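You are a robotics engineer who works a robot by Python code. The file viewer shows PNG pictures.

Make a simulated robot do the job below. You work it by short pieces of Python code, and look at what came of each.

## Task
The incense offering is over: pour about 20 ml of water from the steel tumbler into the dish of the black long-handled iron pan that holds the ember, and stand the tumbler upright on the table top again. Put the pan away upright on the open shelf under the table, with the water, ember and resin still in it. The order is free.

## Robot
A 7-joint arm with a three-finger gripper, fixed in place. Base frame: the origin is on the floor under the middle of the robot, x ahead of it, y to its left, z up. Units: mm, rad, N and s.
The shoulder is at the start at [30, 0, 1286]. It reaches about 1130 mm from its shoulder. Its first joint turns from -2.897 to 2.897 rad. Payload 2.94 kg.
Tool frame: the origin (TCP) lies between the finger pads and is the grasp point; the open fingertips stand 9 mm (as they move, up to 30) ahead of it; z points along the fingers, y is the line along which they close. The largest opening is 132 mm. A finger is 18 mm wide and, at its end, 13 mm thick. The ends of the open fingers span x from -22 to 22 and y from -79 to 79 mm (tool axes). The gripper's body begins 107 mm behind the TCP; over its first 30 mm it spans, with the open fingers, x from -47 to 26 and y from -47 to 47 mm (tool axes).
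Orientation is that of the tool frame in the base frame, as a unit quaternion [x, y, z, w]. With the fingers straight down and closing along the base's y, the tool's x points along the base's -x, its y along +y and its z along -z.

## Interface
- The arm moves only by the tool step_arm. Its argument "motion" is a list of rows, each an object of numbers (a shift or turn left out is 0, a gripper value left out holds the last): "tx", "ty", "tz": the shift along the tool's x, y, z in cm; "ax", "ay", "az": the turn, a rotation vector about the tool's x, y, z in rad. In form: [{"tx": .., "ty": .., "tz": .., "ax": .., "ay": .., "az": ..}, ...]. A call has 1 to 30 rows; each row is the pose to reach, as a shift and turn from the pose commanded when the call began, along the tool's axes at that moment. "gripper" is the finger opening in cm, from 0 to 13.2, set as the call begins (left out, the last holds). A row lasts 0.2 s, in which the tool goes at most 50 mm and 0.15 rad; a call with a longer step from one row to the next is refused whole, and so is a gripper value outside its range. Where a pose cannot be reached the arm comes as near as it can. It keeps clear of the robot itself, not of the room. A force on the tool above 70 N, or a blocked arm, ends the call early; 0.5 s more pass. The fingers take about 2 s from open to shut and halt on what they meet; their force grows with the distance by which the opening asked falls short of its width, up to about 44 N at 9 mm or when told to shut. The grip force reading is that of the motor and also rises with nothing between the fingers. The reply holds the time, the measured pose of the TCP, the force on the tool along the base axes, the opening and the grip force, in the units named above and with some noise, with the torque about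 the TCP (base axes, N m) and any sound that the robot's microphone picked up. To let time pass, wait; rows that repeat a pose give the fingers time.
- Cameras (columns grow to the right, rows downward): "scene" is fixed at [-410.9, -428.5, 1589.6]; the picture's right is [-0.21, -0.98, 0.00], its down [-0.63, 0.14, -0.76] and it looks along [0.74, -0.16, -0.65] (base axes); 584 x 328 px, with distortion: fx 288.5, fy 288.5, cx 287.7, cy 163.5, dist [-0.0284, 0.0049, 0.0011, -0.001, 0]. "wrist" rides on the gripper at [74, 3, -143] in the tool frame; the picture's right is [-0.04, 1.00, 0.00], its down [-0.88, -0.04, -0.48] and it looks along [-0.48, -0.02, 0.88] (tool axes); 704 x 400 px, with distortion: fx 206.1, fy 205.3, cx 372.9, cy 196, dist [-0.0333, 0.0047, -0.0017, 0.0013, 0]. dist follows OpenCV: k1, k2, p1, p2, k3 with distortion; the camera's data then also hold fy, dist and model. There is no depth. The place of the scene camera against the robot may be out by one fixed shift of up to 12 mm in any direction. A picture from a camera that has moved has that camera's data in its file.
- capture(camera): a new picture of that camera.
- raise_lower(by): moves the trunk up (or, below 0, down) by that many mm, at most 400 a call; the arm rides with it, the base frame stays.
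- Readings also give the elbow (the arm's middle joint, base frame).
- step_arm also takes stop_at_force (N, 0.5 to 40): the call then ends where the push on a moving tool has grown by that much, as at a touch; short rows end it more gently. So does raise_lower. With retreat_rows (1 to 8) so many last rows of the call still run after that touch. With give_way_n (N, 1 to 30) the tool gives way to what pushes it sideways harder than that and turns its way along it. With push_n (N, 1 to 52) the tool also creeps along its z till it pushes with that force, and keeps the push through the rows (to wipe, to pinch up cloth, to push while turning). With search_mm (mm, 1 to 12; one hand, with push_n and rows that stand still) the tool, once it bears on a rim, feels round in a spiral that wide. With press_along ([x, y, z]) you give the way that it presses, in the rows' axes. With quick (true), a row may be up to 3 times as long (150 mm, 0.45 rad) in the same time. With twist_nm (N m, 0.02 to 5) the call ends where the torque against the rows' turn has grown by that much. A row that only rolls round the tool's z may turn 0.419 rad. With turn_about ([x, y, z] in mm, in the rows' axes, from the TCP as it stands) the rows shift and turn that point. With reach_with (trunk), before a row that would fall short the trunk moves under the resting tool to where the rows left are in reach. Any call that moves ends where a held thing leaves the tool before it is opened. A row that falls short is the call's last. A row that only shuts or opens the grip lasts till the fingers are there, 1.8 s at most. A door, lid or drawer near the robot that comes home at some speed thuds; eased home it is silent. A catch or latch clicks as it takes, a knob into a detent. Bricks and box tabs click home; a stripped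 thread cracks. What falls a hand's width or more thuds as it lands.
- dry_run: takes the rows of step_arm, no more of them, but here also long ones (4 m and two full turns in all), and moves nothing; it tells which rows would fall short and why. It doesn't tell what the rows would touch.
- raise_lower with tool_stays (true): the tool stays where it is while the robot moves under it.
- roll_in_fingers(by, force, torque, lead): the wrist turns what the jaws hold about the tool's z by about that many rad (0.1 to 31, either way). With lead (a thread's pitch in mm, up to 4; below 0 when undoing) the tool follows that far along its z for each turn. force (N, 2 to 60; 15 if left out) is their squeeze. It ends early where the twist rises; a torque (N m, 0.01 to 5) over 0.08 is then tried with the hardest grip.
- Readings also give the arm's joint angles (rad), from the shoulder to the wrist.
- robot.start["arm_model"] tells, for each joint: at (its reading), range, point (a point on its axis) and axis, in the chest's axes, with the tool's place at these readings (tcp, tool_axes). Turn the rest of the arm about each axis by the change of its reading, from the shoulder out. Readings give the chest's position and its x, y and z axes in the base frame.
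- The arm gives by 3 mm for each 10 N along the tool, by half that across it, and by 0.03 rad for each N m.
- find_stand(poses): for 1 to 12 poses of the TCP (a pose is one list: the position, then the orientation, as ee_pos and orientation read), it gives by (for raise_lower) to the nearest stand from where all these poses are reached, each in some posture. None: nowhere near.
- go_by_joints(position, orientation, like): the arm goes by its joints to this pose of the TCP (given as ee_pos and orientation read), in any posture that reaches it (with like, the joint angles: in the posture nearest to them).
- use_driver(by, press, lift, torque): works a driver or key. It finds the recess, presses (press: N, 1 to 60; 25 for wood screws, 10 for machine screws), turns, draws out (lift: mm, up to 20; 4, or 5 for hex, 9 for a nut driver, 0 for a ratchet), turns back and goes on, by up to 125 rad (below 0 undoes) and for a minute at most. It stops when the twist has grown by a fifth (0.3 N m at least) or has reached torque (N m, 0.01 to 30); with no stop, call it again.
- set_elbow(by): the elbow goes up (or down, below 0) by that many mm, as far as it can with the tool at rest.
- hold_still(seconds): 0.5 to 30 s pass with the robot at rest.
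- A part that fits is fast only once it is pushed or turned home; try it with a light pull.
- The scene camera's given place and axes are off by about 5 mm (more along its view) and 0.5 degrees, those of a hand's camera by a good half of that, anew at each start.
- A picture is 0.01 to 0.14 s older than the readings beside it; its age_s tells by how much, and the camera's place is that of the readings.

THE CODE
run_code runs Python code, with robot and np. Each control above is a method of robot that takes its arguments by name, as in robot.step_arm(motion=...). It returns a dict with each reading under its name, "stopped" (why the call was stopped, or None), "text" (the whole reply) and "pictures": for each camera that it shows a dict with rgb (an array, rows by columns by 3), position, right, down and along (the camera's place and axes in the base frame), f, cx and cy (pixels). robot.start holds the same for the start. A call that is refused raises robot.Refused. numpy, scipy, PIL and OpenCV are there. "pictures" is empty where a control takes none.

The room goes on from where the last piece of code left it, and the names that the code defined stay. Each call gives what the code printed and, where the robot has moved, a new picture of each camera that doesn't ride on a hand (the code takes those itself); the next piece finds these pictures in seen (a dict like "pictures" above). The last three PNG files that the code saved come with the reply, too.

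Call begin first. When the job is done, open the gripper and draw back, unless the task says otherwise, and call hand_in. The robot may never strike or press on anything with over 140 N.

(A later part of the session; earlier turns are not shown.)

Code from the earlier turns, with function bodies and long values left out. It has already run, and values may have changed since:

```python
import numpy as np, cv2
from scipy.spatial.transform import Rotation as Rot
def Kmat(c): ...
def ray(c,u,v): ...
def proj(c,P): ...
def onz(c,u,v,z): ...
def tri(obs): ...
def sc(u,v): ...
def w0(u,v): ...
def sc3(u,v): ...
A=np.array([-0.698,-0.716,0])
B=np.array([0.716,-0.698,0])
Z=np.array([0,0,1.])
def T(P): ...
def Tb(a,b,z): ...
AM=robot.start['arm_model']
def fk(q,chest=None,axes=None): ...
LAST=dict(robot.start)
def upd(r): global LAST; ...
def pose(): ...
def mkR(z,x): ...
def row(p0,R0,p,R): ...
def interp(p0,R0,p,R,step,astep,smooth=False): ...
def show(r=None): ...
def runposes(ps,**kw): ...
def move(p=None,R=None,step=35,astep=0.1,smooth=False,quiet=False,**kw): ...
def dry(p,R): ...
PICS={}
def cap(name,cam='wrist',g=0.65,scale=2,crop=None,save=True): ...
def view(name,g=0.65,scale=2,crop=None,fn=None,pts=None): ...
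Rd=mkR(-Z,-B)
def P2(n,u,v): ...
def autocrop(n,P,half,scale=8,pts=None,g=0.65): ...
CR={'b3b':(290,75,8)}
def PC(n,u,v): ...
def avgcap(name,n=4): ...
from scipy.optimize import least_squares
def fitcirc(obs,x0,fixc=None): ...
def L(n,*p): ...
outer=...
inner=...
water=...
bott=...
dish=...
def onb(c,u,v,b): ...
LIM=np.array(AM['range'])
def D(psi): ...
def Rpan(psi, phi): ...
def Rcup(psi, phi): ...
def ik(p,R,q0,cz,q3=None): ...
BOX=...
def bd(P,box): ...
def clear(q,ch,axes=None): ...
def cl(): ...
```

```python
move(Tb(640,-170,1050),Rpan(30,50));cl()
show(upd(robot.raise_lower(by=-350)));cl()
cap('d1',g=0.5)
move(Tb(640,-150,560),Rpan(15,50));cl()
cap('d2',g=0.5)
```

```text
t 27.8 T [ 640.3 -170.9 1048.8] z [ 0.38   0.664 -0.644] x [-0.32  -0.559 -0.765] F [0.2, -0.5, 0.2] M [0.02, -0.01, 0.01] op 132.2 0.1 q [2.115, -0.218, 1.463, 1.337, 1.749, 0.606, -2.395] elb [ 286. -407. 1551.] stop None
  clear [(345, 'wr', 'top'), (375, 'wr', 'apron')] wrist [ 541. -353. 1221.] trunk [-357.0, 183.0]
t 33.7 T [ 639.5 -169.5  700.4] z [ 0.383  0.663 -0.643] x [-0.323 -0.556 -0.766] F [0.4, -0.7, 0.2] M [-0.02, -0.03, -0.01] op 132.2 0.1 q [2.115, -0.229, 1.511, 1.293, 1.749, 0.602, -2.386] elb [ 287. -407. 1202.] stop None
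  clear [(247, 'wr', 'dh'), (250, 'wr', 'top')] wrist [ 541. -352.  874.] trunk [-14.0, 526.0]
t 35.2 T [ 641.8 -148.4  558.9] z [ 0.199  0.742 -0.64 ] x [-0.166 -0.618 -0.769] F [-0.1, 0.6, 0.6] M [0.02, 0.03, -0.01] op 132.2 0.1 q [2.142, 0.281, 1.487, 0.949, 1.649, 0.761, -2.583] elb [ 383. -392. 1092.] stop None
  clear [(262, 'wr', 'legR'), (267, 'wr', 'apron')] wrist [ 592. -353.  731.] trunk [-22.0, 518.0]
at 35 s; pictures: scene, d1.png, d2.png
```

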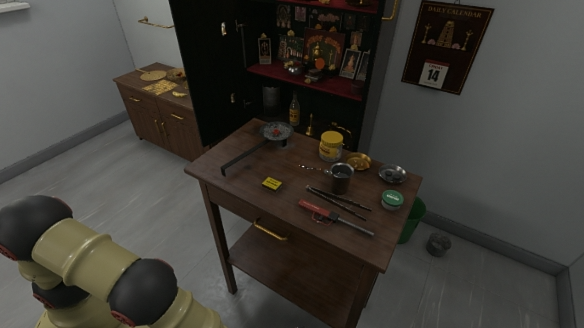

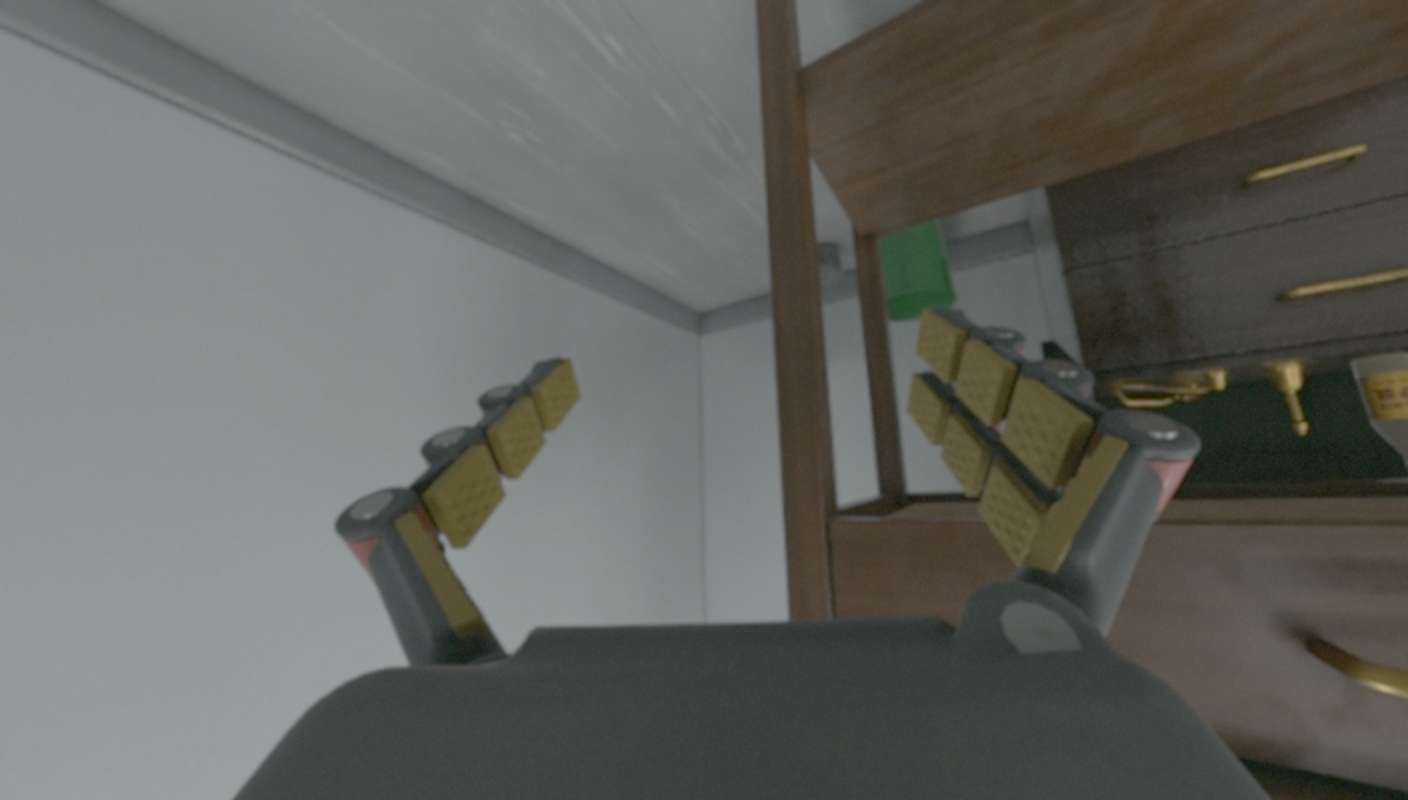

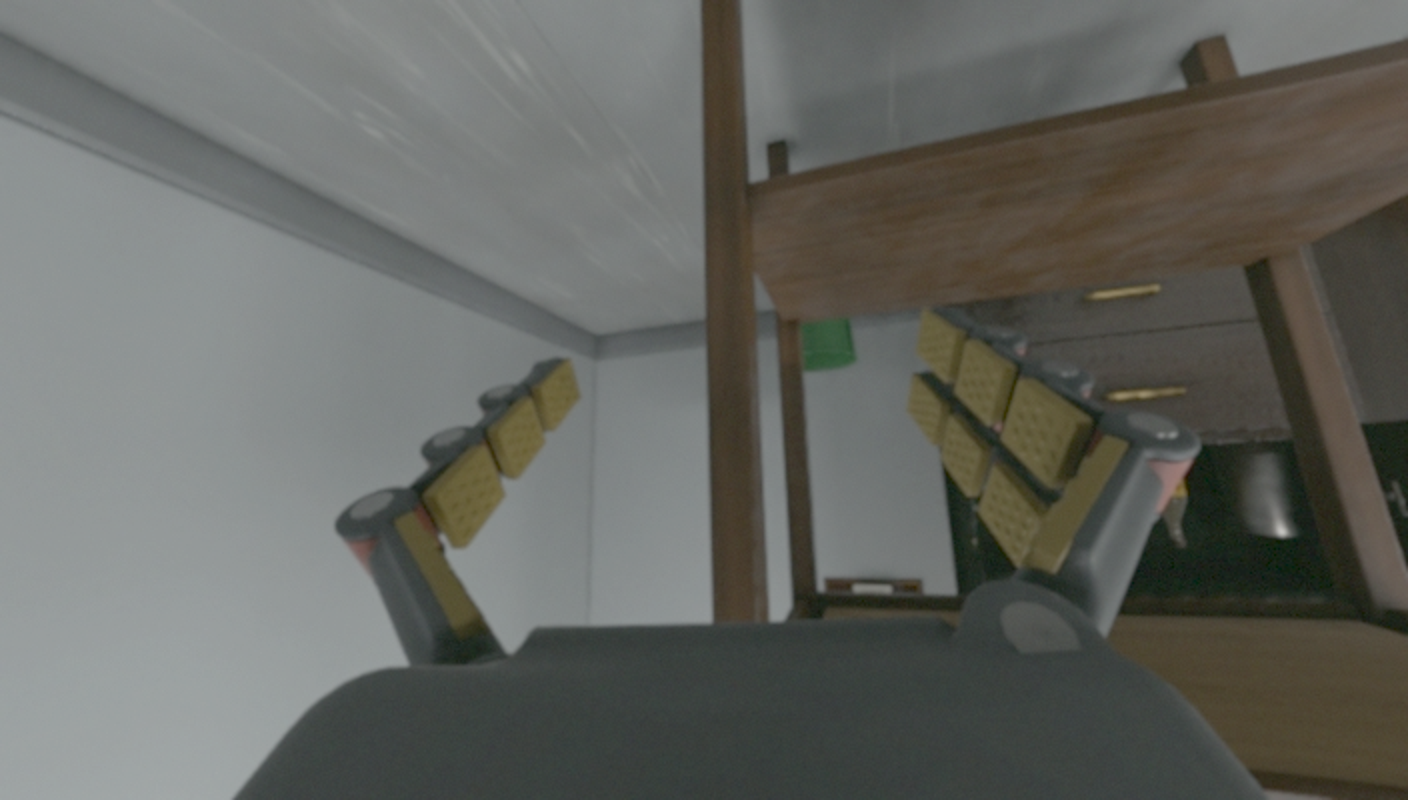

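```python
move(Tb(530,-60,470),Rpan(8,50));cl()
cap('d3',g=0.5)
for n,o in dict(shelfFR=[P2('d1',803,81),P2('d2',750,196)],shelfBR=[P2('d1',878,235),P2('d2',798,320)],apronR=[P2('d1',832,516),P2('d0',772,123)],shelfBL=[P2('d2',1246,266)]).items():
    if len(o)>1:
        P,e=tri(o);print(n,T(P),e)
```

```text
t 36.7 T [529.6 -62.5 470.1] z [ 0.114  0.755 -0.646] x [-0.087 -0.64  -0.764] F [0.3, 0.8, -0.6] M [-0.05, 0.01, 0.02] op 132.2 0.2 q [1.901, 0.476, 1.529, 0.906, 1.972, 0.759, -2.873] elb [ 379. -327. 1036.] stop None
  clear [(201, 'fore', 'dh'), (216, 'l4', 'dh')] wrist [ 501. -267.  644.] trunk [-22.0, 518.0]
shelfFR [682.915  35.048 331.181] [1.2, 1.2]
shelfBR [693.268 374.897 330.719] [2.4, 2.4]
apronR [676.919   9.967 768.904] [1.0, 1.0]
at 37 s; pictures: scene, d3.png
```

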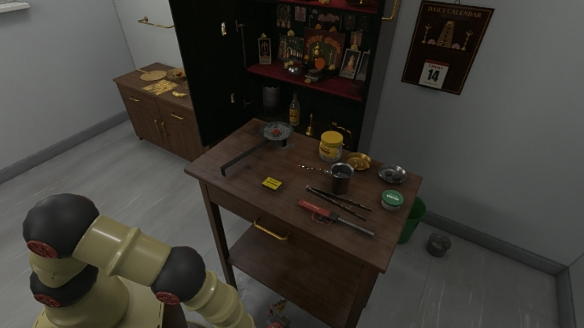

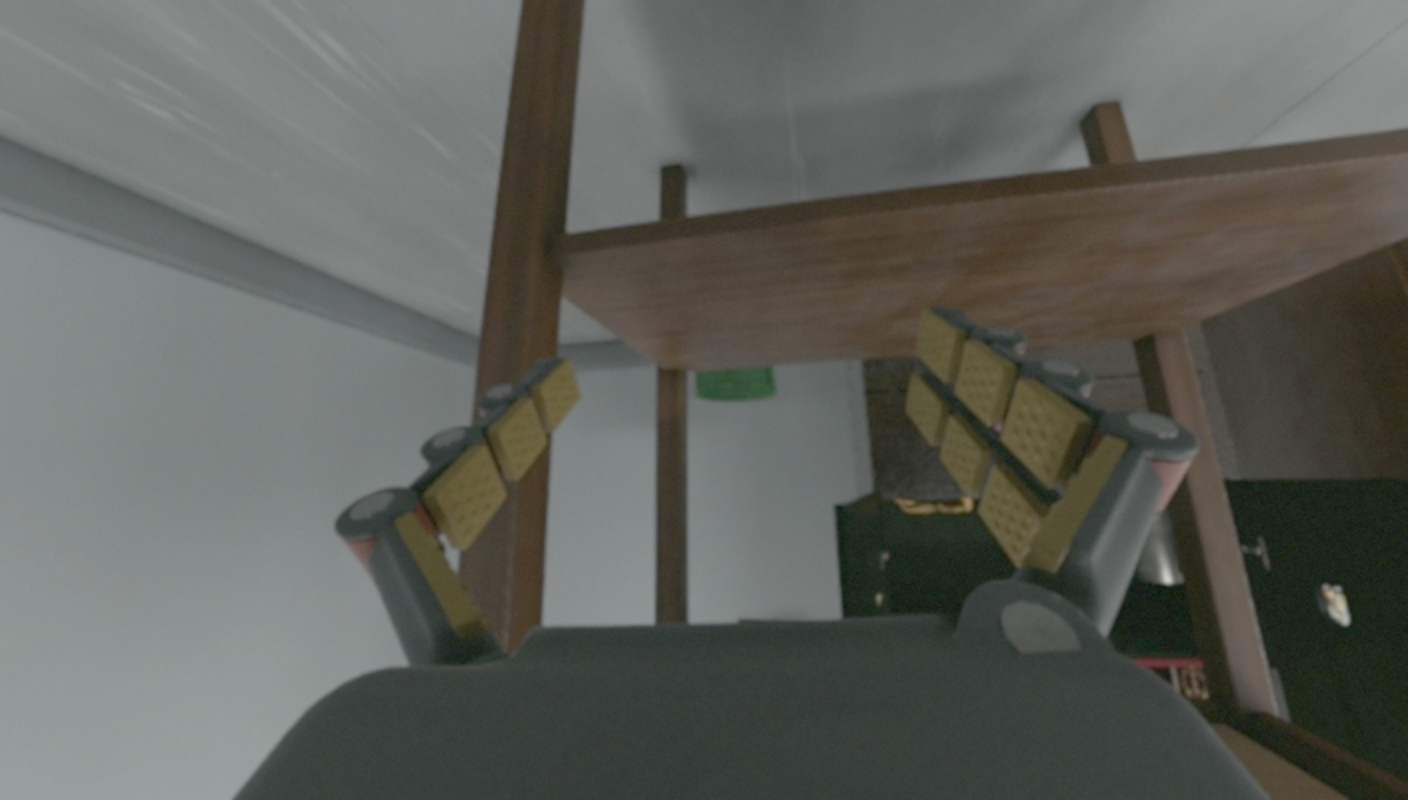

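```python
for n,o in dict(shelfFR=[P2('d1',803,81),P2('d2',750,196),P2('d3',563,254)],shelfBR=[P2('d1',878,235),P2('d2',798,320),P2('d3',686,368)],shelfBL=[P2('d2',1246,266),P2('d3',1134,339)]).items():
    P,e=tri(o);print(n,T(P),e)
print([T(onz(*P2('d3',u,v),331)).round() for u,v in ((700,235),(1000,197),(1400,153),(1400,243),(1200,320),(900,356),(600,325))])
print([T(onz(*P2('d2',u,v),331)).round() for u,v in ((900,163),(1200,102),(1400,58),(1400,196),(1000,300))])
BOX['shelf']=([55,35,312],[700,380,331]);BOX['apron']=([35,10,765],[715,400,890]);BOX['legR']=([677,10,0],[718,55,890])
for phi in (45,50,55):
  for s_ in (130,):
    for (ae,psi) in ((500,5),(480,15),(450,25),(420,35),(400,45)):
      p=Tb(ae,58,372)+D(psi)*s_
      for q0 in ([1.3,1.0,1.5,0.3,-0.5,-0.4,0.3],[1.3,1.0,1.5,0.3,2.3,0.4,-2.7]):
        q,e=ik(p,Rpan(psi,phi),np.array(q0),945,1.6)
        c,P=clear(q,[5,-2,945])
        print(phi,s_,ae,psi,q.round(2),round(e,3),c[0],P[3].round(),P[5].round())
```

```text
shelfFR [681.078  31.889 336.355] [1.2, 2.7, 3.2]
shelfBR [690.819 360.251 338.587] [2.7, 3.0, 1.3]
shelfBL [ 99.521 346.062 350.358] [0.4, 0.4]
[array([577.,  45., 331.]), array([375.,  44., 331.]), array([151.,  48., 331.]), array([  5., 175., 331.]), array([ 18., 349., 331.]), array([372., 414., 331.]), array([737., 189., 331.])]
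[array([549.,  36., 331.]), array([333.,  39., 331.]), array([223.,  39., 331.]), array([ 30., 251., 331.]), array([373., 407., 331.])]
45 130 500 5 [ 1.48  1.02  1.44  0.03 -1.51 -0.42  1.03] 0.0 (47, 'l4', 'dh') [ 311. -217.  864.] [495.  -1. 561.]
45 130 500 5 [ 1.48  1.02  1.44  0.03  1.63  0.42 -2.11] 0.0 (47, 'l4', 'dh') [ 311. -217.  864.] [495.  -1. 562.]
45 130 480 15 [ 1.44  0.97  1.51  0.03 -1.19 -0.3   0.88] 0.0 (44, 'l4', 'dh') [ 294. -217.  871.] [465.   0. 561.]
45 130 480 15 [ 1.44  0.97  1.51  0.03  1.95  0.3  -2.26] 0.0 (44, 'l4', 'dh') [ 295. -218.  871.] [465.   1. 562.]
45 130 450 25 [ 1.38  0.92  1.59  0.03 -0.59 -0.21  0.46] 0.0 (41, 'l4', 'dh') [ 273. -217.  878.] [425.   4. 562.]
45 130 450 25 [ 1.38  0.92  1.59  0.03  2.55  0.21 -2.68] 0.0 (41, 'l4', 'dh') [ 273. -217.  878.] [425.   4. 562.]
45 130 420 35 [ 1.31  0.86  1.6   0.14  0.22 -0.24 -0.17] 0.0 (28, 'l4', 'dh') [ 259. -206.  893.] [386.   9. 562.]
45 130 420 35 [ 1.35  0.87  1.65  0.03  2.86  0.18 -2.85] 0.078 (42, 'l4', 'dh') [ 262. -221.  885.] [406.   2. 566.]
45 130 400 45 [ 1.26  0.84  1.59  0.2   0.72 -0.32 -0.49] 0.0 (21, 'l4', 'dh') [ 247. -197.  900.] [358.  16. 562.]
45 130 400 45 [ 1.36  0.82  1.66  0.08  2.86  0.14 -2.72] 0.194 (40, 'fore', 'dh') [ 263. -221.  896.] [407.  -2. 574.]
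50 130 500 5 [ 1.5   1.05  1.44  0.03 -1.3  -0.49  0.82] 0.0 (59, 'l4', 'dh') [ 312. -223.  856.] [493. -17. 544.]
50 130 500 5 [ 1.5   1.05  1.44  0.03  1.84  0.49 -2.32] 0.0 (59, 'l4', 'dh') [ 313. -223.  856.] [493. -17. 544.]
50 130 480 15 [ 1.45  1.    1.52  0.03 -0.95 -0.39  0.63] 0.0 (56, 'l4', 'dh') [ 295. -223.  863.] [460. -15. 544.]
50 130 480 15 [ 1.45  1.    1.52  0.03  2.19  0.39 -2.51] 0.0 (56, 'l4', 'dh') [ 295. -223.  863.] [461. -15. 544.]
50 130 450 25 [ 1.38  0.94  1.6   0.04 -0.42 -0.33  0.28] 0.0 (51, 'l4', 'dh') [ 272. -221.  870.] [418. -10. 544.]
50 130 450 25 [ 1.38  0.94  1.6   0.04  2.72  0.32 -2.86] 0.0 (51, 'l4', 'dh') [ 272. -221.  870.] [418. -10. 544.]
50 130 420 35 [ 1.31  0.89  1.6   0.15  0.16 -0.37 -0.11] 0.0 (35, 'l4', 'dh') [ 257. -207.  886.] [377.  -4. 544.]
50 130 420 35 [ 1.36  0.89  1.66  0.03  2.86  0.3  -2.87] 0.103 (53, 'l4', 'dh') [ 263. -226.  878.] [403. -14. 549.]
50 130 400 45 [ 1.25  0.87  1.6   0.2   0.59 -0.44 -0.34] 0.0 (28, 'l4', 'dh') [ 244. -198.  892.] [347.   5. 544.]
50 130 400 45 [ 1.37  0.84  1.66  0.11  2.86  0.27 -2.75] 0.231 (50, 'l4', 'dh') [ 266. -224.  892.] [404. -20. 558.]
55 130 500 5 [ 1.51  1.08  1.43  0.03 -1.15 -0.57  0.67] 0.0 (72, 'l4', 'dh') [ 314. -227.  845.] [492. -31. 526.]
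55 130 500 5 [ 1.51  1.08  1.43  0.03  1.99  0.57 -2.47] 0.0 (72, 'l4', 'dh') [ 315. -227.  845.] [492. -31. 526.]
55 130 480 15 [ 1.46  1.03  1.51  0.03 -0.81 -0.49  0.48] 0.0 (67, 'l4', 'dh') [ 295. -226.  853.] [457. -29. 526.]
55 130 480 15 [ 1.46  1.03  1.51  0.03  2.34  0.49 -2.66] 0.0 (67, 'l4', 'dh') [ 296. -226.  853.] [457. -28. 526.]
55 130 450 25 [ 1.39  0.98  1.6   0.03 -0.34 -0.44  0.21] 0.0 (61, 'l4', 'dh') [ 272. -224.  860.] [412. -23. 526.]
55 130 450 25 [ 1.39  0.98  1.6   0.03  2.8   0.44 -2.94] 0.0 (61, 'l4', 'dh') [ 272. -224.  860.] [412. -23. 526.]
55 130 420 35 [ 1.31  0.93  1.6   0.15  0.14 -0.49 -0.08] 0.0 (45, 'l4', 'dh') [ 255. -209.  875.] [369. -15. 526.]
55 130 420 35 [ 1.38  0.93  1.66  0.03  2.86  0.42 -2.89] 0.126 (63, 'l4', 'dh') [ 264. -229.  869.] [400. -29. 532.]
55 130 400 45 [ 1.24  0.91  1.6   0.19  0.52 -0.55 -0.27] 0.0 (38, 'l4', 'dh') [ 240. -199.  880.] [337.  -5. 526.]
55 130 400 45 [ 1.39  0.87  1.66  0.12  2.86  0.41 -2.79] 0.263 (61, 'l4', 'dh') [ 268. -228.  883.] [401. -37. 540.]
at 37 s; pictures: none, as the robot has not moved
```

```python
move(Tb(640,-150,560),Rpan(15,50),quiet=True)
move(Tb(640,-170,750),Rpan(30,50));cl()
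show(upd(robot.raise_lower(by=350)));cl()
cz=LAST['chest position'][2]
for q0 in ([1.6,0.8,0.4,0.8,1.4,1.4,1.2],[1.6,0.8,0.4,0.8,-1.4,-1.4,-2.0]):
    q=np.array(q0)
    for p,R in ((Tb(570,148,1130),Rcup(-45,60)),(Tb(520,198,956),Rcup(-45,60)),(Tb(270,240,1060),Rcup(-45,60)),(Tb(260,250,1040),Rcup(-45,30)),(Tb(260,250,1020),Rcup(-45,0))):
        q,e=ik(p,R,q,cz,0.5);print(q.round(2),round(e,3),clear(q,[5,-2,cz])[0][0])
```

```text
t 39.8 T [ 639.1 -167.7  749.9] z [ 0.381  0.662 -0.645] x [-0.321 -0.56  -0.764] F [-0.2, 0.0, -1.4] M [0.01, -0.01, -0.01] op 132.2 0.1 q [2.112, -0.192, 1.346, 1.429, 1.758, 0.604, -2.398] elb [ 290. -406. 1253.] stop None
  clear [(244, 'wr', 'top'), (247, 'wr', 'dh')] wrist [ 541. -350.  922.] trunk [-34.0, 506.0]
t 45.5 T [ 640.6 -167.6 1099.6] z [ 0.382  0.664 -0.643] x [-0.32  -0.557 -0.766] F [-0.1, -0.1, -0.3] M [-0.02, -0.05, -0.03] op 132.2 0.0 q [2.114, -0.18, 1.306, 1.461, 1.758, 0.607, -2.403] elb [ 288. -406. 1602.] stop None
  clear [(378, 'wr', 'top'), (406, 'wr', 'apron')] wrist [ 542. -350. 1272.] trunk [-394.0, 146.0]
[1.74 0.86 0.5  0.85 1.04 1.39 0.93] 0.0 (260, 'wr', 'top')
[1.64 1.15 0.5  0.71 1.13 1.26 0.83] 0.0 (86, 'wr', 'top')
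[1.32 0.72 0.5  1.41 1.48 1.   0.6 ] 0.0 (190, 'wr', 'top')
[1.15 0.63 0.5  1.32 0.85 0.65 1.29] 0.0 (242, 'wr', 'top')
[ 0.98  0.73  0.5   1.07 -0.    0.85  2.15] 0.0 (249, 'wr', 'top')
[ 1.74  0.86  0.5   0.85 -2.1  -1.39 -2.21] 0.0 (260, 'wr', 'top')
[ 1.64  1.15  0.5   0.71 -2.01 -1.26 -2.32] 0.0 (86, 'wr', 'top')
[ 1.32  0.72  0.5   1.41 -1.66 -1.   -2.54] 0.0 (190, 'wr', 'top')
[ 1.15  0.63  0.5   1.32 -2.29 -0.65 -1.85] 0.0 (242, 'wr', 'top')
[ 1.05  1.01 -0.16  1.56 -2.86 -0.69 -1.27] 0.19 (245, 'wr', 'top')
at 45 s; pictures: scene
```

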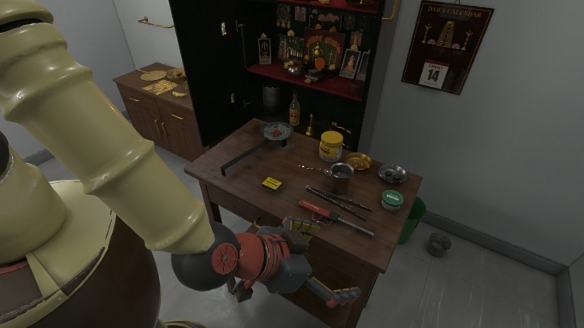

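```python
move(Tb(620,-60,1170),Rpan(15,55));cl()
p,R=pose()
for k in (1,2):
    move(p,R@Rot.from_rotvec([0,0,k*np.pi/2]).as_matrix(),astep=0.14)
move(Tb(590,128,1100),Rcup(-45,60));cl()
avgcap('e0');view('e0')
```

```text
t 46.8 T [ 618.7  -61.8 1170.3] z [ 0.216  0.791 -0.573] x [-0.15  -0.553 -0.82 ] F [1.1, -0.1, -0.1] M [0.01, 0.02, 0.03] op 132.2 0.0 q [1.976, -0.134, 1.18, 1.415, 1.595, 0.721, -2.269] elb [ 285. -378. 1621.] stop None
  clear [(375, 'wr', 'top'), (404, 'wr', 'apron')] wrist [ 566. -277. 1326.] trunk [-387.0, 153.0]
t 49.8 T [ 618.6  -60.7 1170.3] z [ 0.212  0.789 -0.577] x [-0.966  0.258 -0.002] F [0.2, 0.4, -0.3] M [0.01, 0.01, -0.01] op 132.2 0.1 q [1.974, 0.059, 0.859, 1.644, 1.707, 0.728, -0.848] elb [ 316. -368. 1650.] stop None
t 53.4 T [ 617.2  -60.6 1170. ] z [ 0.216  0.792 -0.57 ] x [0.155 0.549 0.821] F [0.4, -0.1, 0.1] M [-0.04, 0.03, -0.04] op 132.2 0.1 q [1.977, 0.216, 0.59, 1.831, 1.799, 0.749, 0.607] elb [ 338. -361. 1666.] stop None
t 56.8 T [ 593.3  127.4 1099.5] z [-0.611  0.611 -0.502] x [-0.356  0.354  0.865] F [-0.1, -1.1, -0.1] M [0.03, 0.0, -0.03] op 132.2 0.0 q [1.777, 0.995, 0.264, 1.018, 1.033, 1.384, 0.853] elb [ 461. -226. 1475.] stop None
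  clear [(230, 'wr', 'top'), (255, 'wr', 'apron')] wrist [ 759.  -41. 1234.] trunk [-387.0, 153.0]
at 57 s; pictures: scene, e0.png
```

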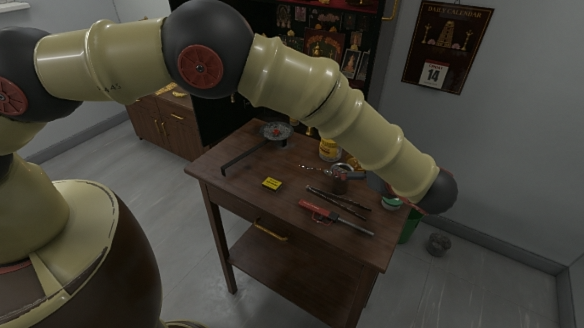

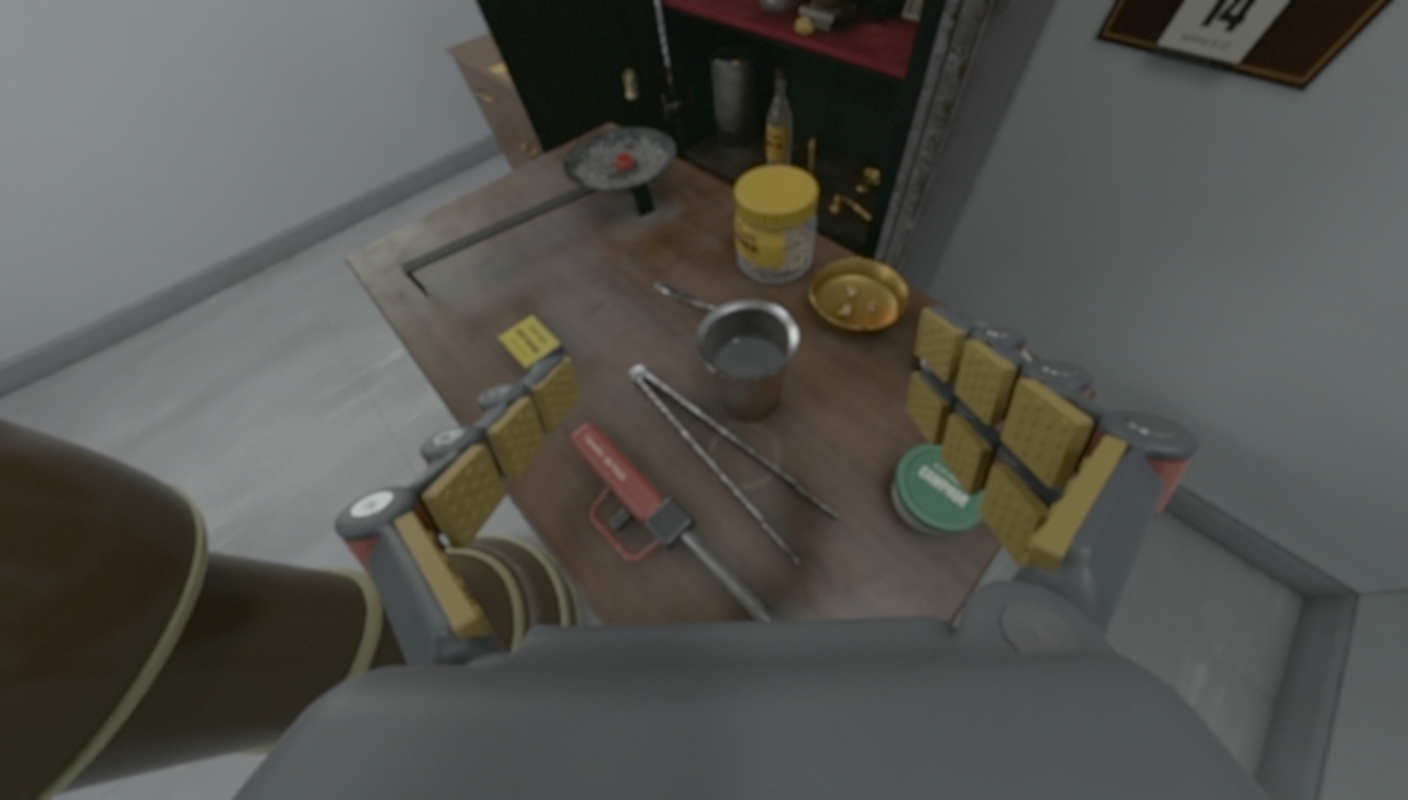

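```python
def weigh(sec=10,n=1,pr=True):
    o=[]
    for i in range(n):
        r=upd(robot.hold_still(seconds=sec));o.append(list(r['contact_force'])+list(r['torque']))
    o=np.array(o)
    if pr: print(o)
    return o
weigh(10,4);print(LAST['text'])
def grip(mm,n=2,**kw):
    r=upd(robot.step_arm(motion=[{}]*n if n>1 else [{'tx':0}],gripper=mm/10,**kw));return r
for g in (60,18):
    r=upd(robot.step_arm(motion=[{'tx':0}]*10,gripper=g/10));show();cap('g%d'%g)
r=upd(robot.step_arm(motion=[{'tx':0}]*10,gripper=10.5));show()
```

```text
[[ 0.2  -1.1   0.3  -0.01 -0.02  0.02]
 [ 0.3  -0.7  -0.6  -0.01  0.01 -0.01]
 [ 0.6  -0.2   0.8   0.03  0.02 -0.02]
 [-0.7   0.4  -0.3   0.    0.01  0.03]]
clock: 96.8
ee_pos: [106.1, -742.7, 1099.3]
orientation: [0.867, 0.006, 0.499, -0.003]
contact_force: [-0.7, 0.4, -0.3]
mean force: [-0.02, 0.02, 0.01]
torque: [0.0, 0.01, 0.03]
opening: 132.2
grip_force: 0.0
joint angles: [1.777, 0.995, 0.264, 1.016, 1.033, 1.384, 0.853]
elbow: [-55.2, -405.6, 1471.8]
trunk travel left (down, up): [-387.0, 153.0]
chest position: [-1.2, -6.7, 1323.1]
chest axes: [[1.0, 0.0, 0.0005], [0.0, 1.0, 0.0055], [-0.0005, -0.0055, 1.0]]
t 101.2 T [ 592.3  126.5 1099.8] z [-0.611  0.612 -0.502] x [-0.358  0.353  0.865] F [-0.1, 0.0, 0.1] M [0.01, 0.02, -0.02] op 59.7 0.0 q [1.777, 0.99, 0.267, 1.021, 1.035, 1.381, 0.845] elb [ 463. -227. 1477.] stop None
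t 104.1 T [ 591.6  126.3 1099.7] z [-0.612  0.611 -0.502] x [-0.357  0.353  0.865] F [0.2, 0.7, 0.4] M [-0.04, 0.01, 0.02] op 18.6 0.3 q [1.778, 0.99, 0.265, 1.021, 1.033, 1.384, 0.848] elb [ 463. -227. 1477.] stop None
t 107.5 T [ 593.3  127.2 1099.5] z [-0.614  0.611 -0.5  ] x [-0.354  0.353  0.866] F [0.9, 0.4, -0.3] M [-0.02, 0.0, 0.0] op 105.6 0.1 q [1.777, 0.993, 0.264, 1.018, 1.033, 1.388, 0.853] elb [ 466. -226. 1478.] stop None
at 108 s; pictures: scene, g60.png, g18.png
```

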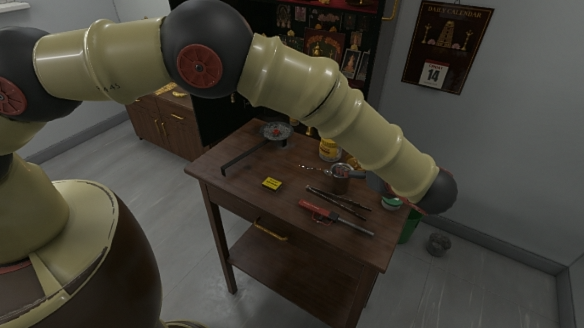

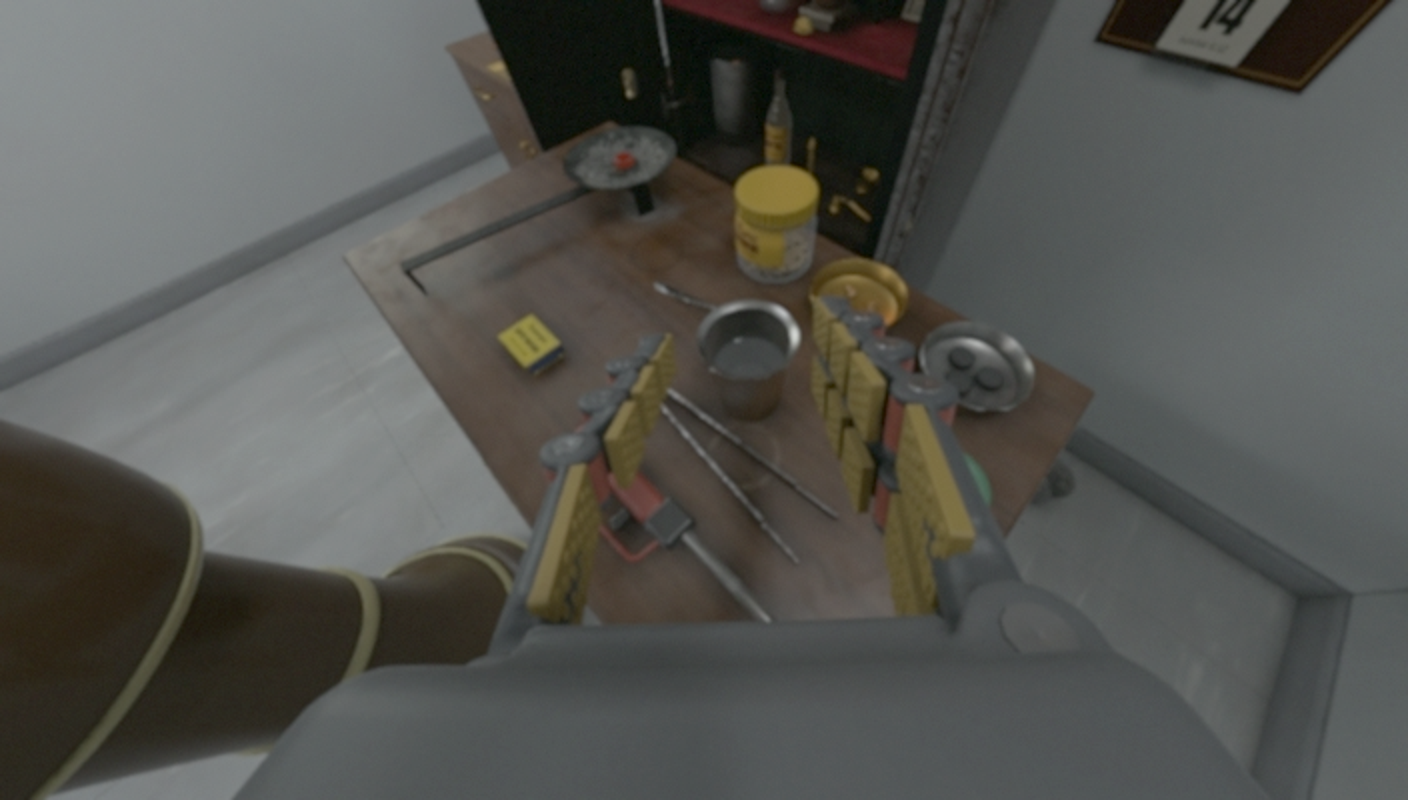

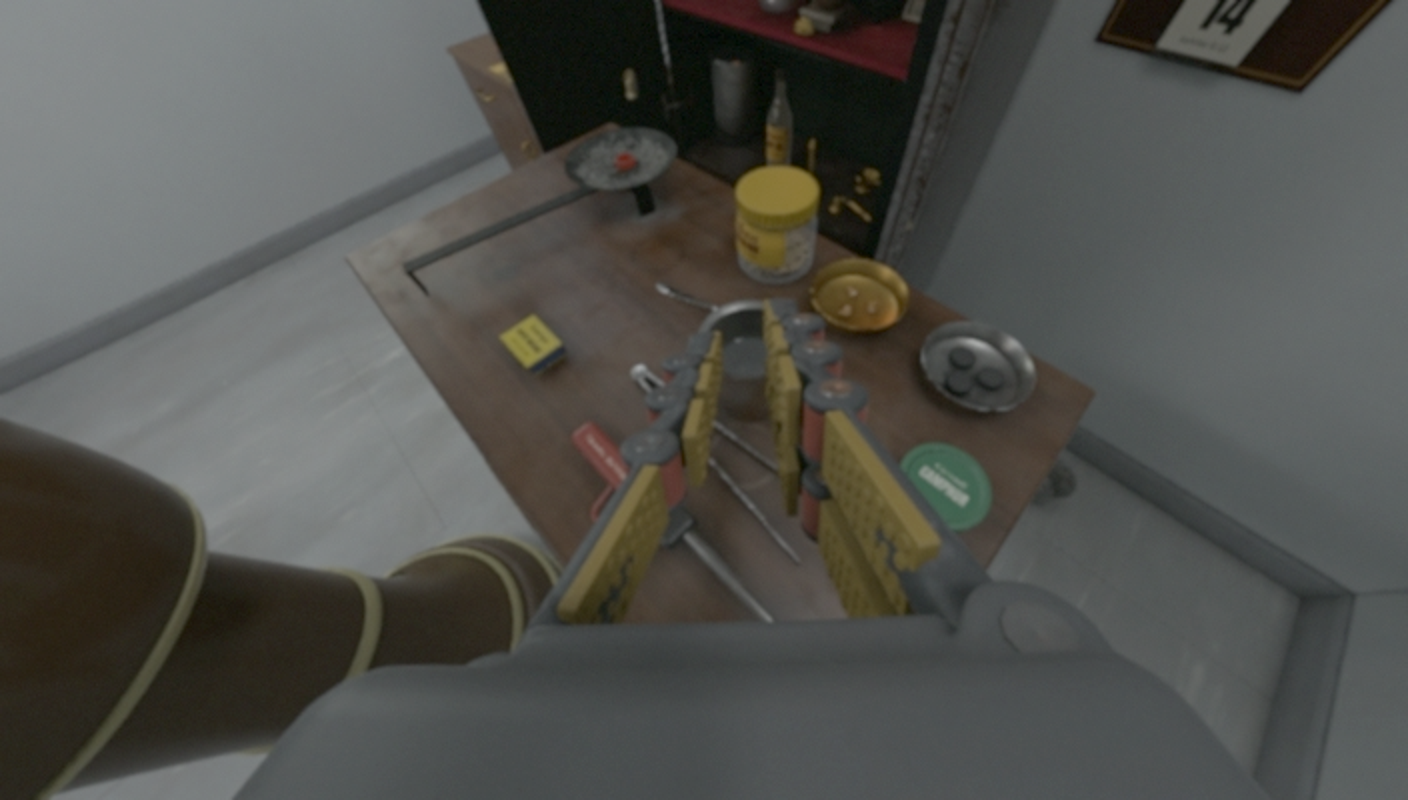

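```python
def weigh(sec=10,n=1,pr=True):
    o=np.array([upd(robot.hold_still(seconds=sec))['mean force'] for i in range(n)])
    if pr: print(o.tolist(),'mean',o.mean(0).round(4).tolist())
    return o.mean(0)
def tool_on_y(n,u,v,y):
    c=PICS[n];o,d=ray(c,(u+.5)/2-.5,(v+.5)/2-.5);p,R=pose();o=R.T@(o-p);d=R.T@d;return o+d*(y-o[1])/d[1]
for uv in ((812,297),(832,325),(852,357),(878,385),(860,510)): print('R',tool_on_y('g60',*uv,30))
for uv in ((667,335),(650,365),(630,400),(607,432)): print('L',tool_on_y('g60',*uv,-30))
Rg=Rcup(-45,60);Pg=Tb(520,198,957)
move(Pg-70*Rg[:,2],Rg,step=25);move(Pg-70*Rg[:,2],Rg);cl()
avgcap('e1')
th=np.linspace(0,2*np.pi,36,endpoint=False)
def circ(a,b,z,r): return np.array([Tb(a+r*np.cos(t),b+r*np.sin(t),z) for t in th])
view('e1',crop=(250,90,500,290),scale=5,pts=np.vstack([circ(520.1,198.4,998.8,36.7),circ(520.1,198.4,961,29.3),circ(520.1,198.4,913,26.5)]))
```

```text
R [21.927 30.    41.026]
R [25.026 30.    -5.492]
R [ 25.929  30.    -35.032]
R [ 29.608  30.    -59.129]
R [ -9.907  30.    -57.899]
L [ 18.967 -30.      7.58 ]
L [ 20.715 -30.    -23.593]
L [ 22.201 -30.    -48.467]
L [ 24.865 -30.    -67.189]
t 109.1 T [561.9 155.1 992.9] z [-0.611  0.613 -0.5  ] x [-0.358  0.349  0.866] F [0.1, -0.1, 0.3] M [0.02, -0.01, 0.0] op 105.6 0.2 q [1.724, 1.145, 0.295, 0.941, 1.087, 1.3, 0.77] elb [ 467. -194. 1403.] stop None
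t 109.8 T [562.4 155.5 991.5] z [-0.616  0.609 -0.5  ] x [-0.352  0.355  0.866] F [-0.7, -0.2, 0.3] M [-0.01, -0.03, -0.03] op 105.6 0.0 q [1.724, 1.155, 0.29, 0.934, 1.084, 1.307, 0.784] elb [ 467. -194. 1402.] stop None
  clear [(124, 'wr', 'top'), (148, 'wr', 'apron')] wrist [ 730.  -12. 1127.] trunk [-387.0, 153.0]
at 110 s; pictures: scene, e1.png
```

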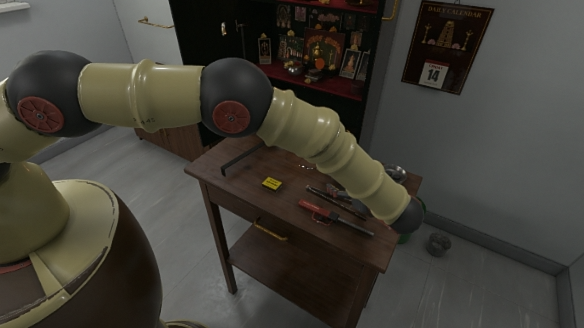

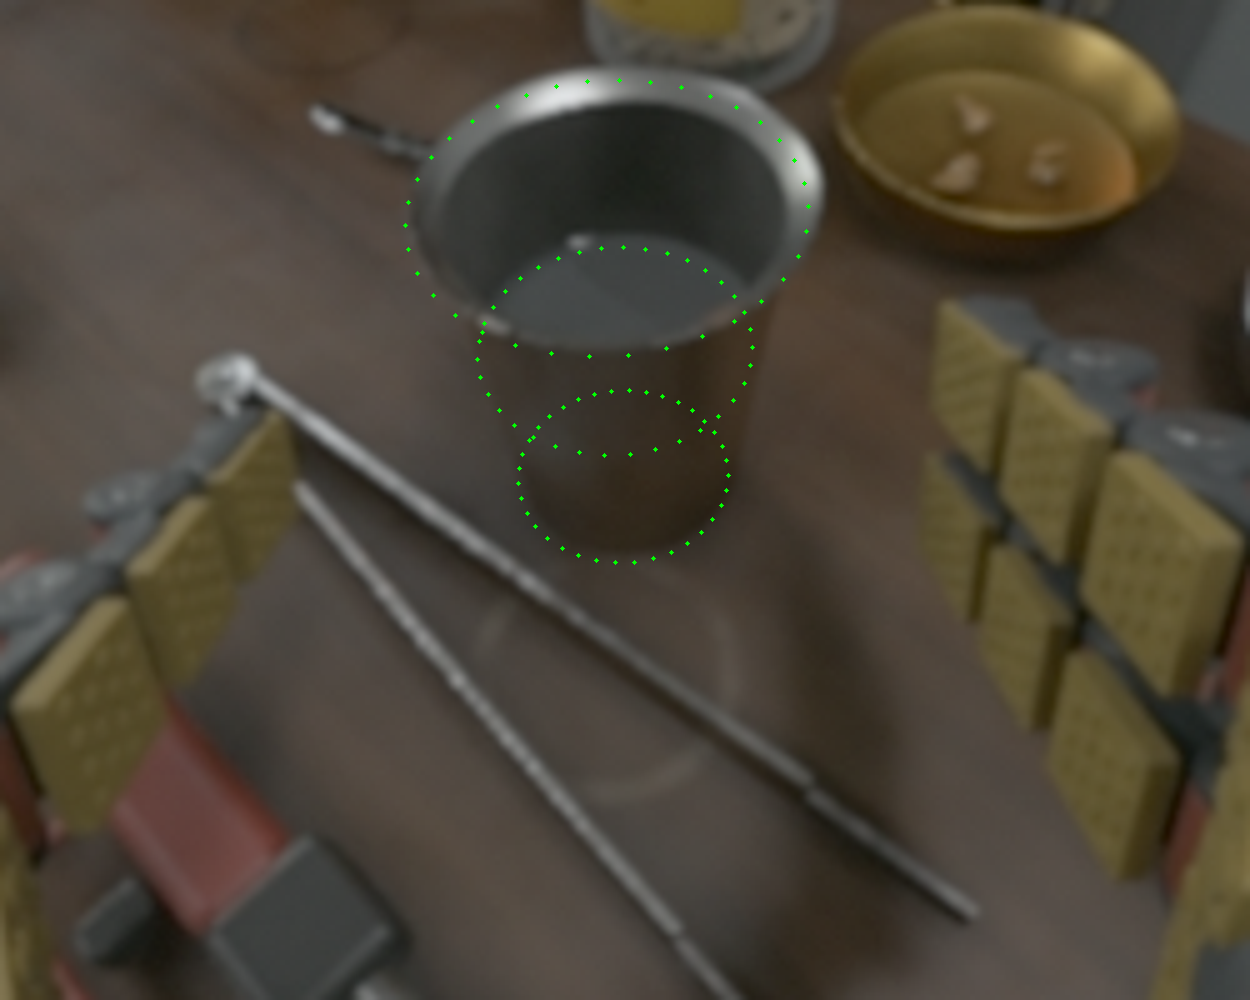

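```python
FE=dict(
ember=dict(a1=(752,393),a2=(752,371),a3=(730,556),a4=(739,601),b1=(1229,498),b2=(1365,352),W0=(409,227),e0=(624,159)),
m1=dict(a1=(568,31),a3=(493,183),b1=(1213,166),a4=(576,350),g60=(498,340)),
m2=dict(a1=(484,37),a3=(391,189),b1=(1122,168),a4=(502,354),g60=(523,368)),
m3=dict(a1=(500,109),a3=(419,266),b1=(1101,236),b3=(1010,74),g60=(560,343)),
m4=dict(a1=(581,103),a3=(514,260),b1=(1186,234),b3=(1113,73),g60=(532,315)),
hinge=dict(a1=(403,167),a3=(313,321),b1=(968,287),b2=(1023,12),b3=(853,141),e0=(637,372)),
tip1=dict(a1=(125,149),b1=(651,264),b3=(490,112),e0=(798,563)),
tip2=dict(a1=(166,214),a3=(50,361),b1=(660,326),b2=(610,83),b3=(511,196),e0=(837,517)),
green=dict(b1=(610,417),b2=(545,214),b3=(461,303),g18=(945,487),d0=(885,348)),
jar=dict(W0=(112,70),b3=(878,493),e0=(777,190)),
NL=dict(W0=(736,103),a4=(992,221),e0=(346,260)),
FR=dict(b1=(599,554),a1=(252,460),g60=(1094,394),a2=(80,467)),
FL=dict(a3=(936,577),a4=(905,611),b3=(1283,472),b1=(1308,528),e0=(611,122)),
NR=dict(b1=(451,44),d0=(716,272)),
sFR=dict(d1=(803,81),d2=(750,196),d3=(563,254)),
sBR=dict(d1=(878,235),d2=(798,320),d3=(686,368)),
sBL=dict(d2=(1246,266),d3=(1134,339)),
footBL=dict(d2=(1198,43),d3=(1094,106)),
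footBR=dict(d2=(786,142),d3=(683,166)),
)
def corr(c,x):
    M=np.stack([c['right'],c['down'],c['along']],1);d=dict(c)
    d['position']=np.array(c['position'])+M@x[:3];M=M@Rot.from_rotvec(x[3:6]/1000).as_matrix()
    d['right'],d['down'],d['along']=M.T;return d
names=list(FE);X0=np.array([tri([P2(n,*uv) for n,uv in FE[k].items()])[0] for k in names])
vs=sorted({n for k in FE for n in FE[k]})
def resba(x,pr=False):
    cs={n:corr(PICS[n],x[:6]) for n in vs};X=x[6:].reshape(-1,3);r=[]
    for k,P in zip(names,X):
        for n,uv in FE[k].items():
            e=proj(cs[n],P)[0]-np.array(P2(n,*uv)[1:]);r+=list(e)
            if pr and np.abs(e).max()>1.5: print(k,n,e)
    return np.concatenate([r,x[:3]/3,x[3:6]/5])
x0=np.concatenate([np.zeros(6),X0.ravel()]);print(np.sqrt(np.mean(resba(x0)**2)))
s_=least_squares(resba,x0,loss='soft_l1');print(s_.x[:6],np.sqrt(np.mean(resba(s_.x,True)**2)))
print(np.sqrt(np.diag(np.linalg.inv(s_.jac.T@s_.jac))[:6])*0.6)
for k,P,Q in zip(names,s_.x[6:].reshape(-1,3),X0): print(k,T(P).round(1),T(Q).round(1))
```

```text
1.120682487002742
m2 b1 [1.605 0.273]
m3 a1 [-0.071  1.603]
m3 b3 [ 0.281 -1.896]
m4 a1 [-0.382  1.703]
m4 b3 [-0.109 -2.428]
hinge b3 [ 0.675 -2.035]
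tip1 b3 [-1.904 -2.836]
tip2 a1 [2.432 0.714]
tip2 b3 [-0.741 -2.271]
green b2 [-0.392  1.71 ]
sFR d3 [-0.96  -2.284]
[ 0.293  0.711  8.546 -1.921  3.461  2.744] 0.8172127810815973
[0.529 0.583 1.182 1.583 0.905 0.732]
ember [188.1 325.3 953.9] [189.8 321.  960.4]
m1 [295.5  78.4 921.2] [296.8  73.4 927.8]
m2 [350.3  78.  921.8] [351.4  73.1 929.6]
m3 [351.5 117.6 922.6] [352.8 112.5 930.5]
m4 [295.7 117.7 922.7] [297.  112.8 929.8]
hinge [433.3 146.7 922.2] [434.6 141.6 930.4]
tip1 [640.8 122.4 918.2] [642.2 118.  926.4]
tip2 [641.2 166.4 916.6] [642.4 161.6 926.2]
green [684.6 228.9 935.1] [686.7 226.  937.5]
jar [416.  351.9 990.7] [ 418.3  346.4 1000.9]
NL [ -1.5   7.4 899.2] [  3.4   2.9 910. ]
FR [743.6 412.3 906.3] [743.5 406.2 916.4]
FL [  3.6 422.  908.1] [  4.1 417.7 912.8]
NR [739.2  -1.4 903.9] [741.1  -6.6 903.2]
sFR [683.6  45.8 331.9] [681.1  31.9 336.4]
sBR [691.7 373.5 337.5] [690.8 360.3 338.6]
sBL [ 96.8 356.4 351.4] [ 99.5 346.1 350.4]
footBL [128.8 285.6  60.8] [135.2 270.5  65.2]
footBR [691.2 356.1  -5.4] [691.8 341.7  -1.9]
at 110 s; pictures: none, as the robot has not moved
```

```python
CAL=s_.x[:6].copy()
CR['e1']=(250,90,5)
o2=outer+L('e1',(412,215),(620,68),(826,185),(480,110),(760,100),(780,280))
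i2=inner+L('e1',(440,215),(630,101),(785,205),(500,135),(740,140))
w2=water+L('e1',(630,233),(740,280),(520,270))
def cc(obs,k=1): return [(corr(c,CAL*k),u,v) for c,u,v in obs]
for k in (0,0.5,0.75,1):
    print('k',k)
    for n,o,x in (('outer',o2,[995,36]),('inner',i2,[995,32]),('water',w2,[960,30]),('bott',bott,[903,26])):
        x,e=fitcirc(cc(o,k),x+[520,195]);print('  ',n,x,np.sqrt(np.mean(e**2)).round(2))
    x,e=fitcirc(cc(dish,k),[960,60,190,320]);print('   dish',x,np.sqrt(np.mean(e**2)).round(2))
```

```text
k 0
   outer [1000.355   36.471  520.189  198.526] 1.46
   inner [996.701  30.647 520.023 198.237] 1.31
   water [963.941  28.667 520.454 198.229] 1.2
   bott [924.011  26.329 520.446 199.038] 1.05
   dish [969.235  67.264 197.456 312.094] 0.7
k 0.5
   outer [996.619  36.481 519.682 200.896] 1.18
   inner [992.841  30.738 519.506 200.566] 1.09
   water [959.99   28.75  519.927 200.78 ] 0.97
   bott [920.452  26.335 519.84  201.674] 1.06
   dish [966.391  67.156 196.929 314.483] 0.68
k 0.75
   outer [994.752  36.488 519.429 202.082] 1.08
   inner [990.914  30.785 519.247 201.731] 1.01
   water [958.021  28.791 519.663 202.055] 0.91
   bott [918.673  26.338 519.537 202.992] 1.06
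   dish [964.976  67.101 196.667 315.673] 0.71
k 1
   outer [992.888  36.494 519.176 203.269] 1.0
   inner [988.988  30.833 518.987 202.897] 0.99
   water [956.057  28.832 519.398 203.331] 0.83
   bott [916.894  26.341 519.234 204.31 ] 1.06
   dish [963.565  67.045 196.405 316.861] 0.79
at 110 s; pictures: none, as the robot has not moved
```

```python
CALK=CAL*0.9
for n in list(PICS):
    if not n.startswith('S'): PICS[n]=corr(PICS[n],CALK)
def avgcap(name,n=4):
    cs=[robot.capture(camera='wrist')['pictures']['wrist'] for i in range(n)]
    c=dict(cs[-1]);c['rgb']=np.mean([x['rgb'].astype(float) for x in cs],0)
    for k in ('position','right','down','along'): c[k]=np.mean([x[k] for x in cs],0)
    PICS[name]=corr(c,CALK);return PICS[name]
def cap(name,g=0.65,scale=2,crop=None,n=2):
    avgcap(name,n);view(name,g,scale,crop)
BOX['top']=([0,0,885],[745,420,908])
weigh(15,1)
Pg=Tb(519.3,202.8,952)
move(Pg-30*Rg[:,2],Rg,step=15,stop_at_force=5)
move(Pg,Rg,step=10,stop_at_force=5)
upd(robot.hold_still(seconds=0.5));avgcap('e2')
view('e2',crop=(230,60,520,300),scale=4,pts=np.vstack([circ(519.3,202.8,993.6,36.5),circ(519.3,202.8,957,28.8)]))
```

```text
[[-0.04, 0.01, 0.05]] mean [-0.04, 0.01, 0.05]
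t 127.1 T [536.4 184.3 966. ] z [-0.61   0.613 -0.502] x [-0.355  0.355  0.865] F [-0.3, 0.4, 0.7] M [0.0, 0.02, 0.0] op 105.6 0.0 q [1.674, 1.189, 0.3, 0.916, 1.129, 1.257, 0.771] elb [ 452. -179. 1386.] stop None
t 129.3 T [521.3 203.2 952.2] z [-0.61   0.613 -0.502] x [-0.355  0.355  0.865] F [-0.6, 0.1, -0.9] M [0.0, -0.03, -0.01] op 105.6 0.1 q [1.641, 1.213, 0.3, 0.901, 1.154, 1.232, 0.771] elb [ 449. -163. 1372.] stop None
at 130 s; pictures: scene, e2.png
```

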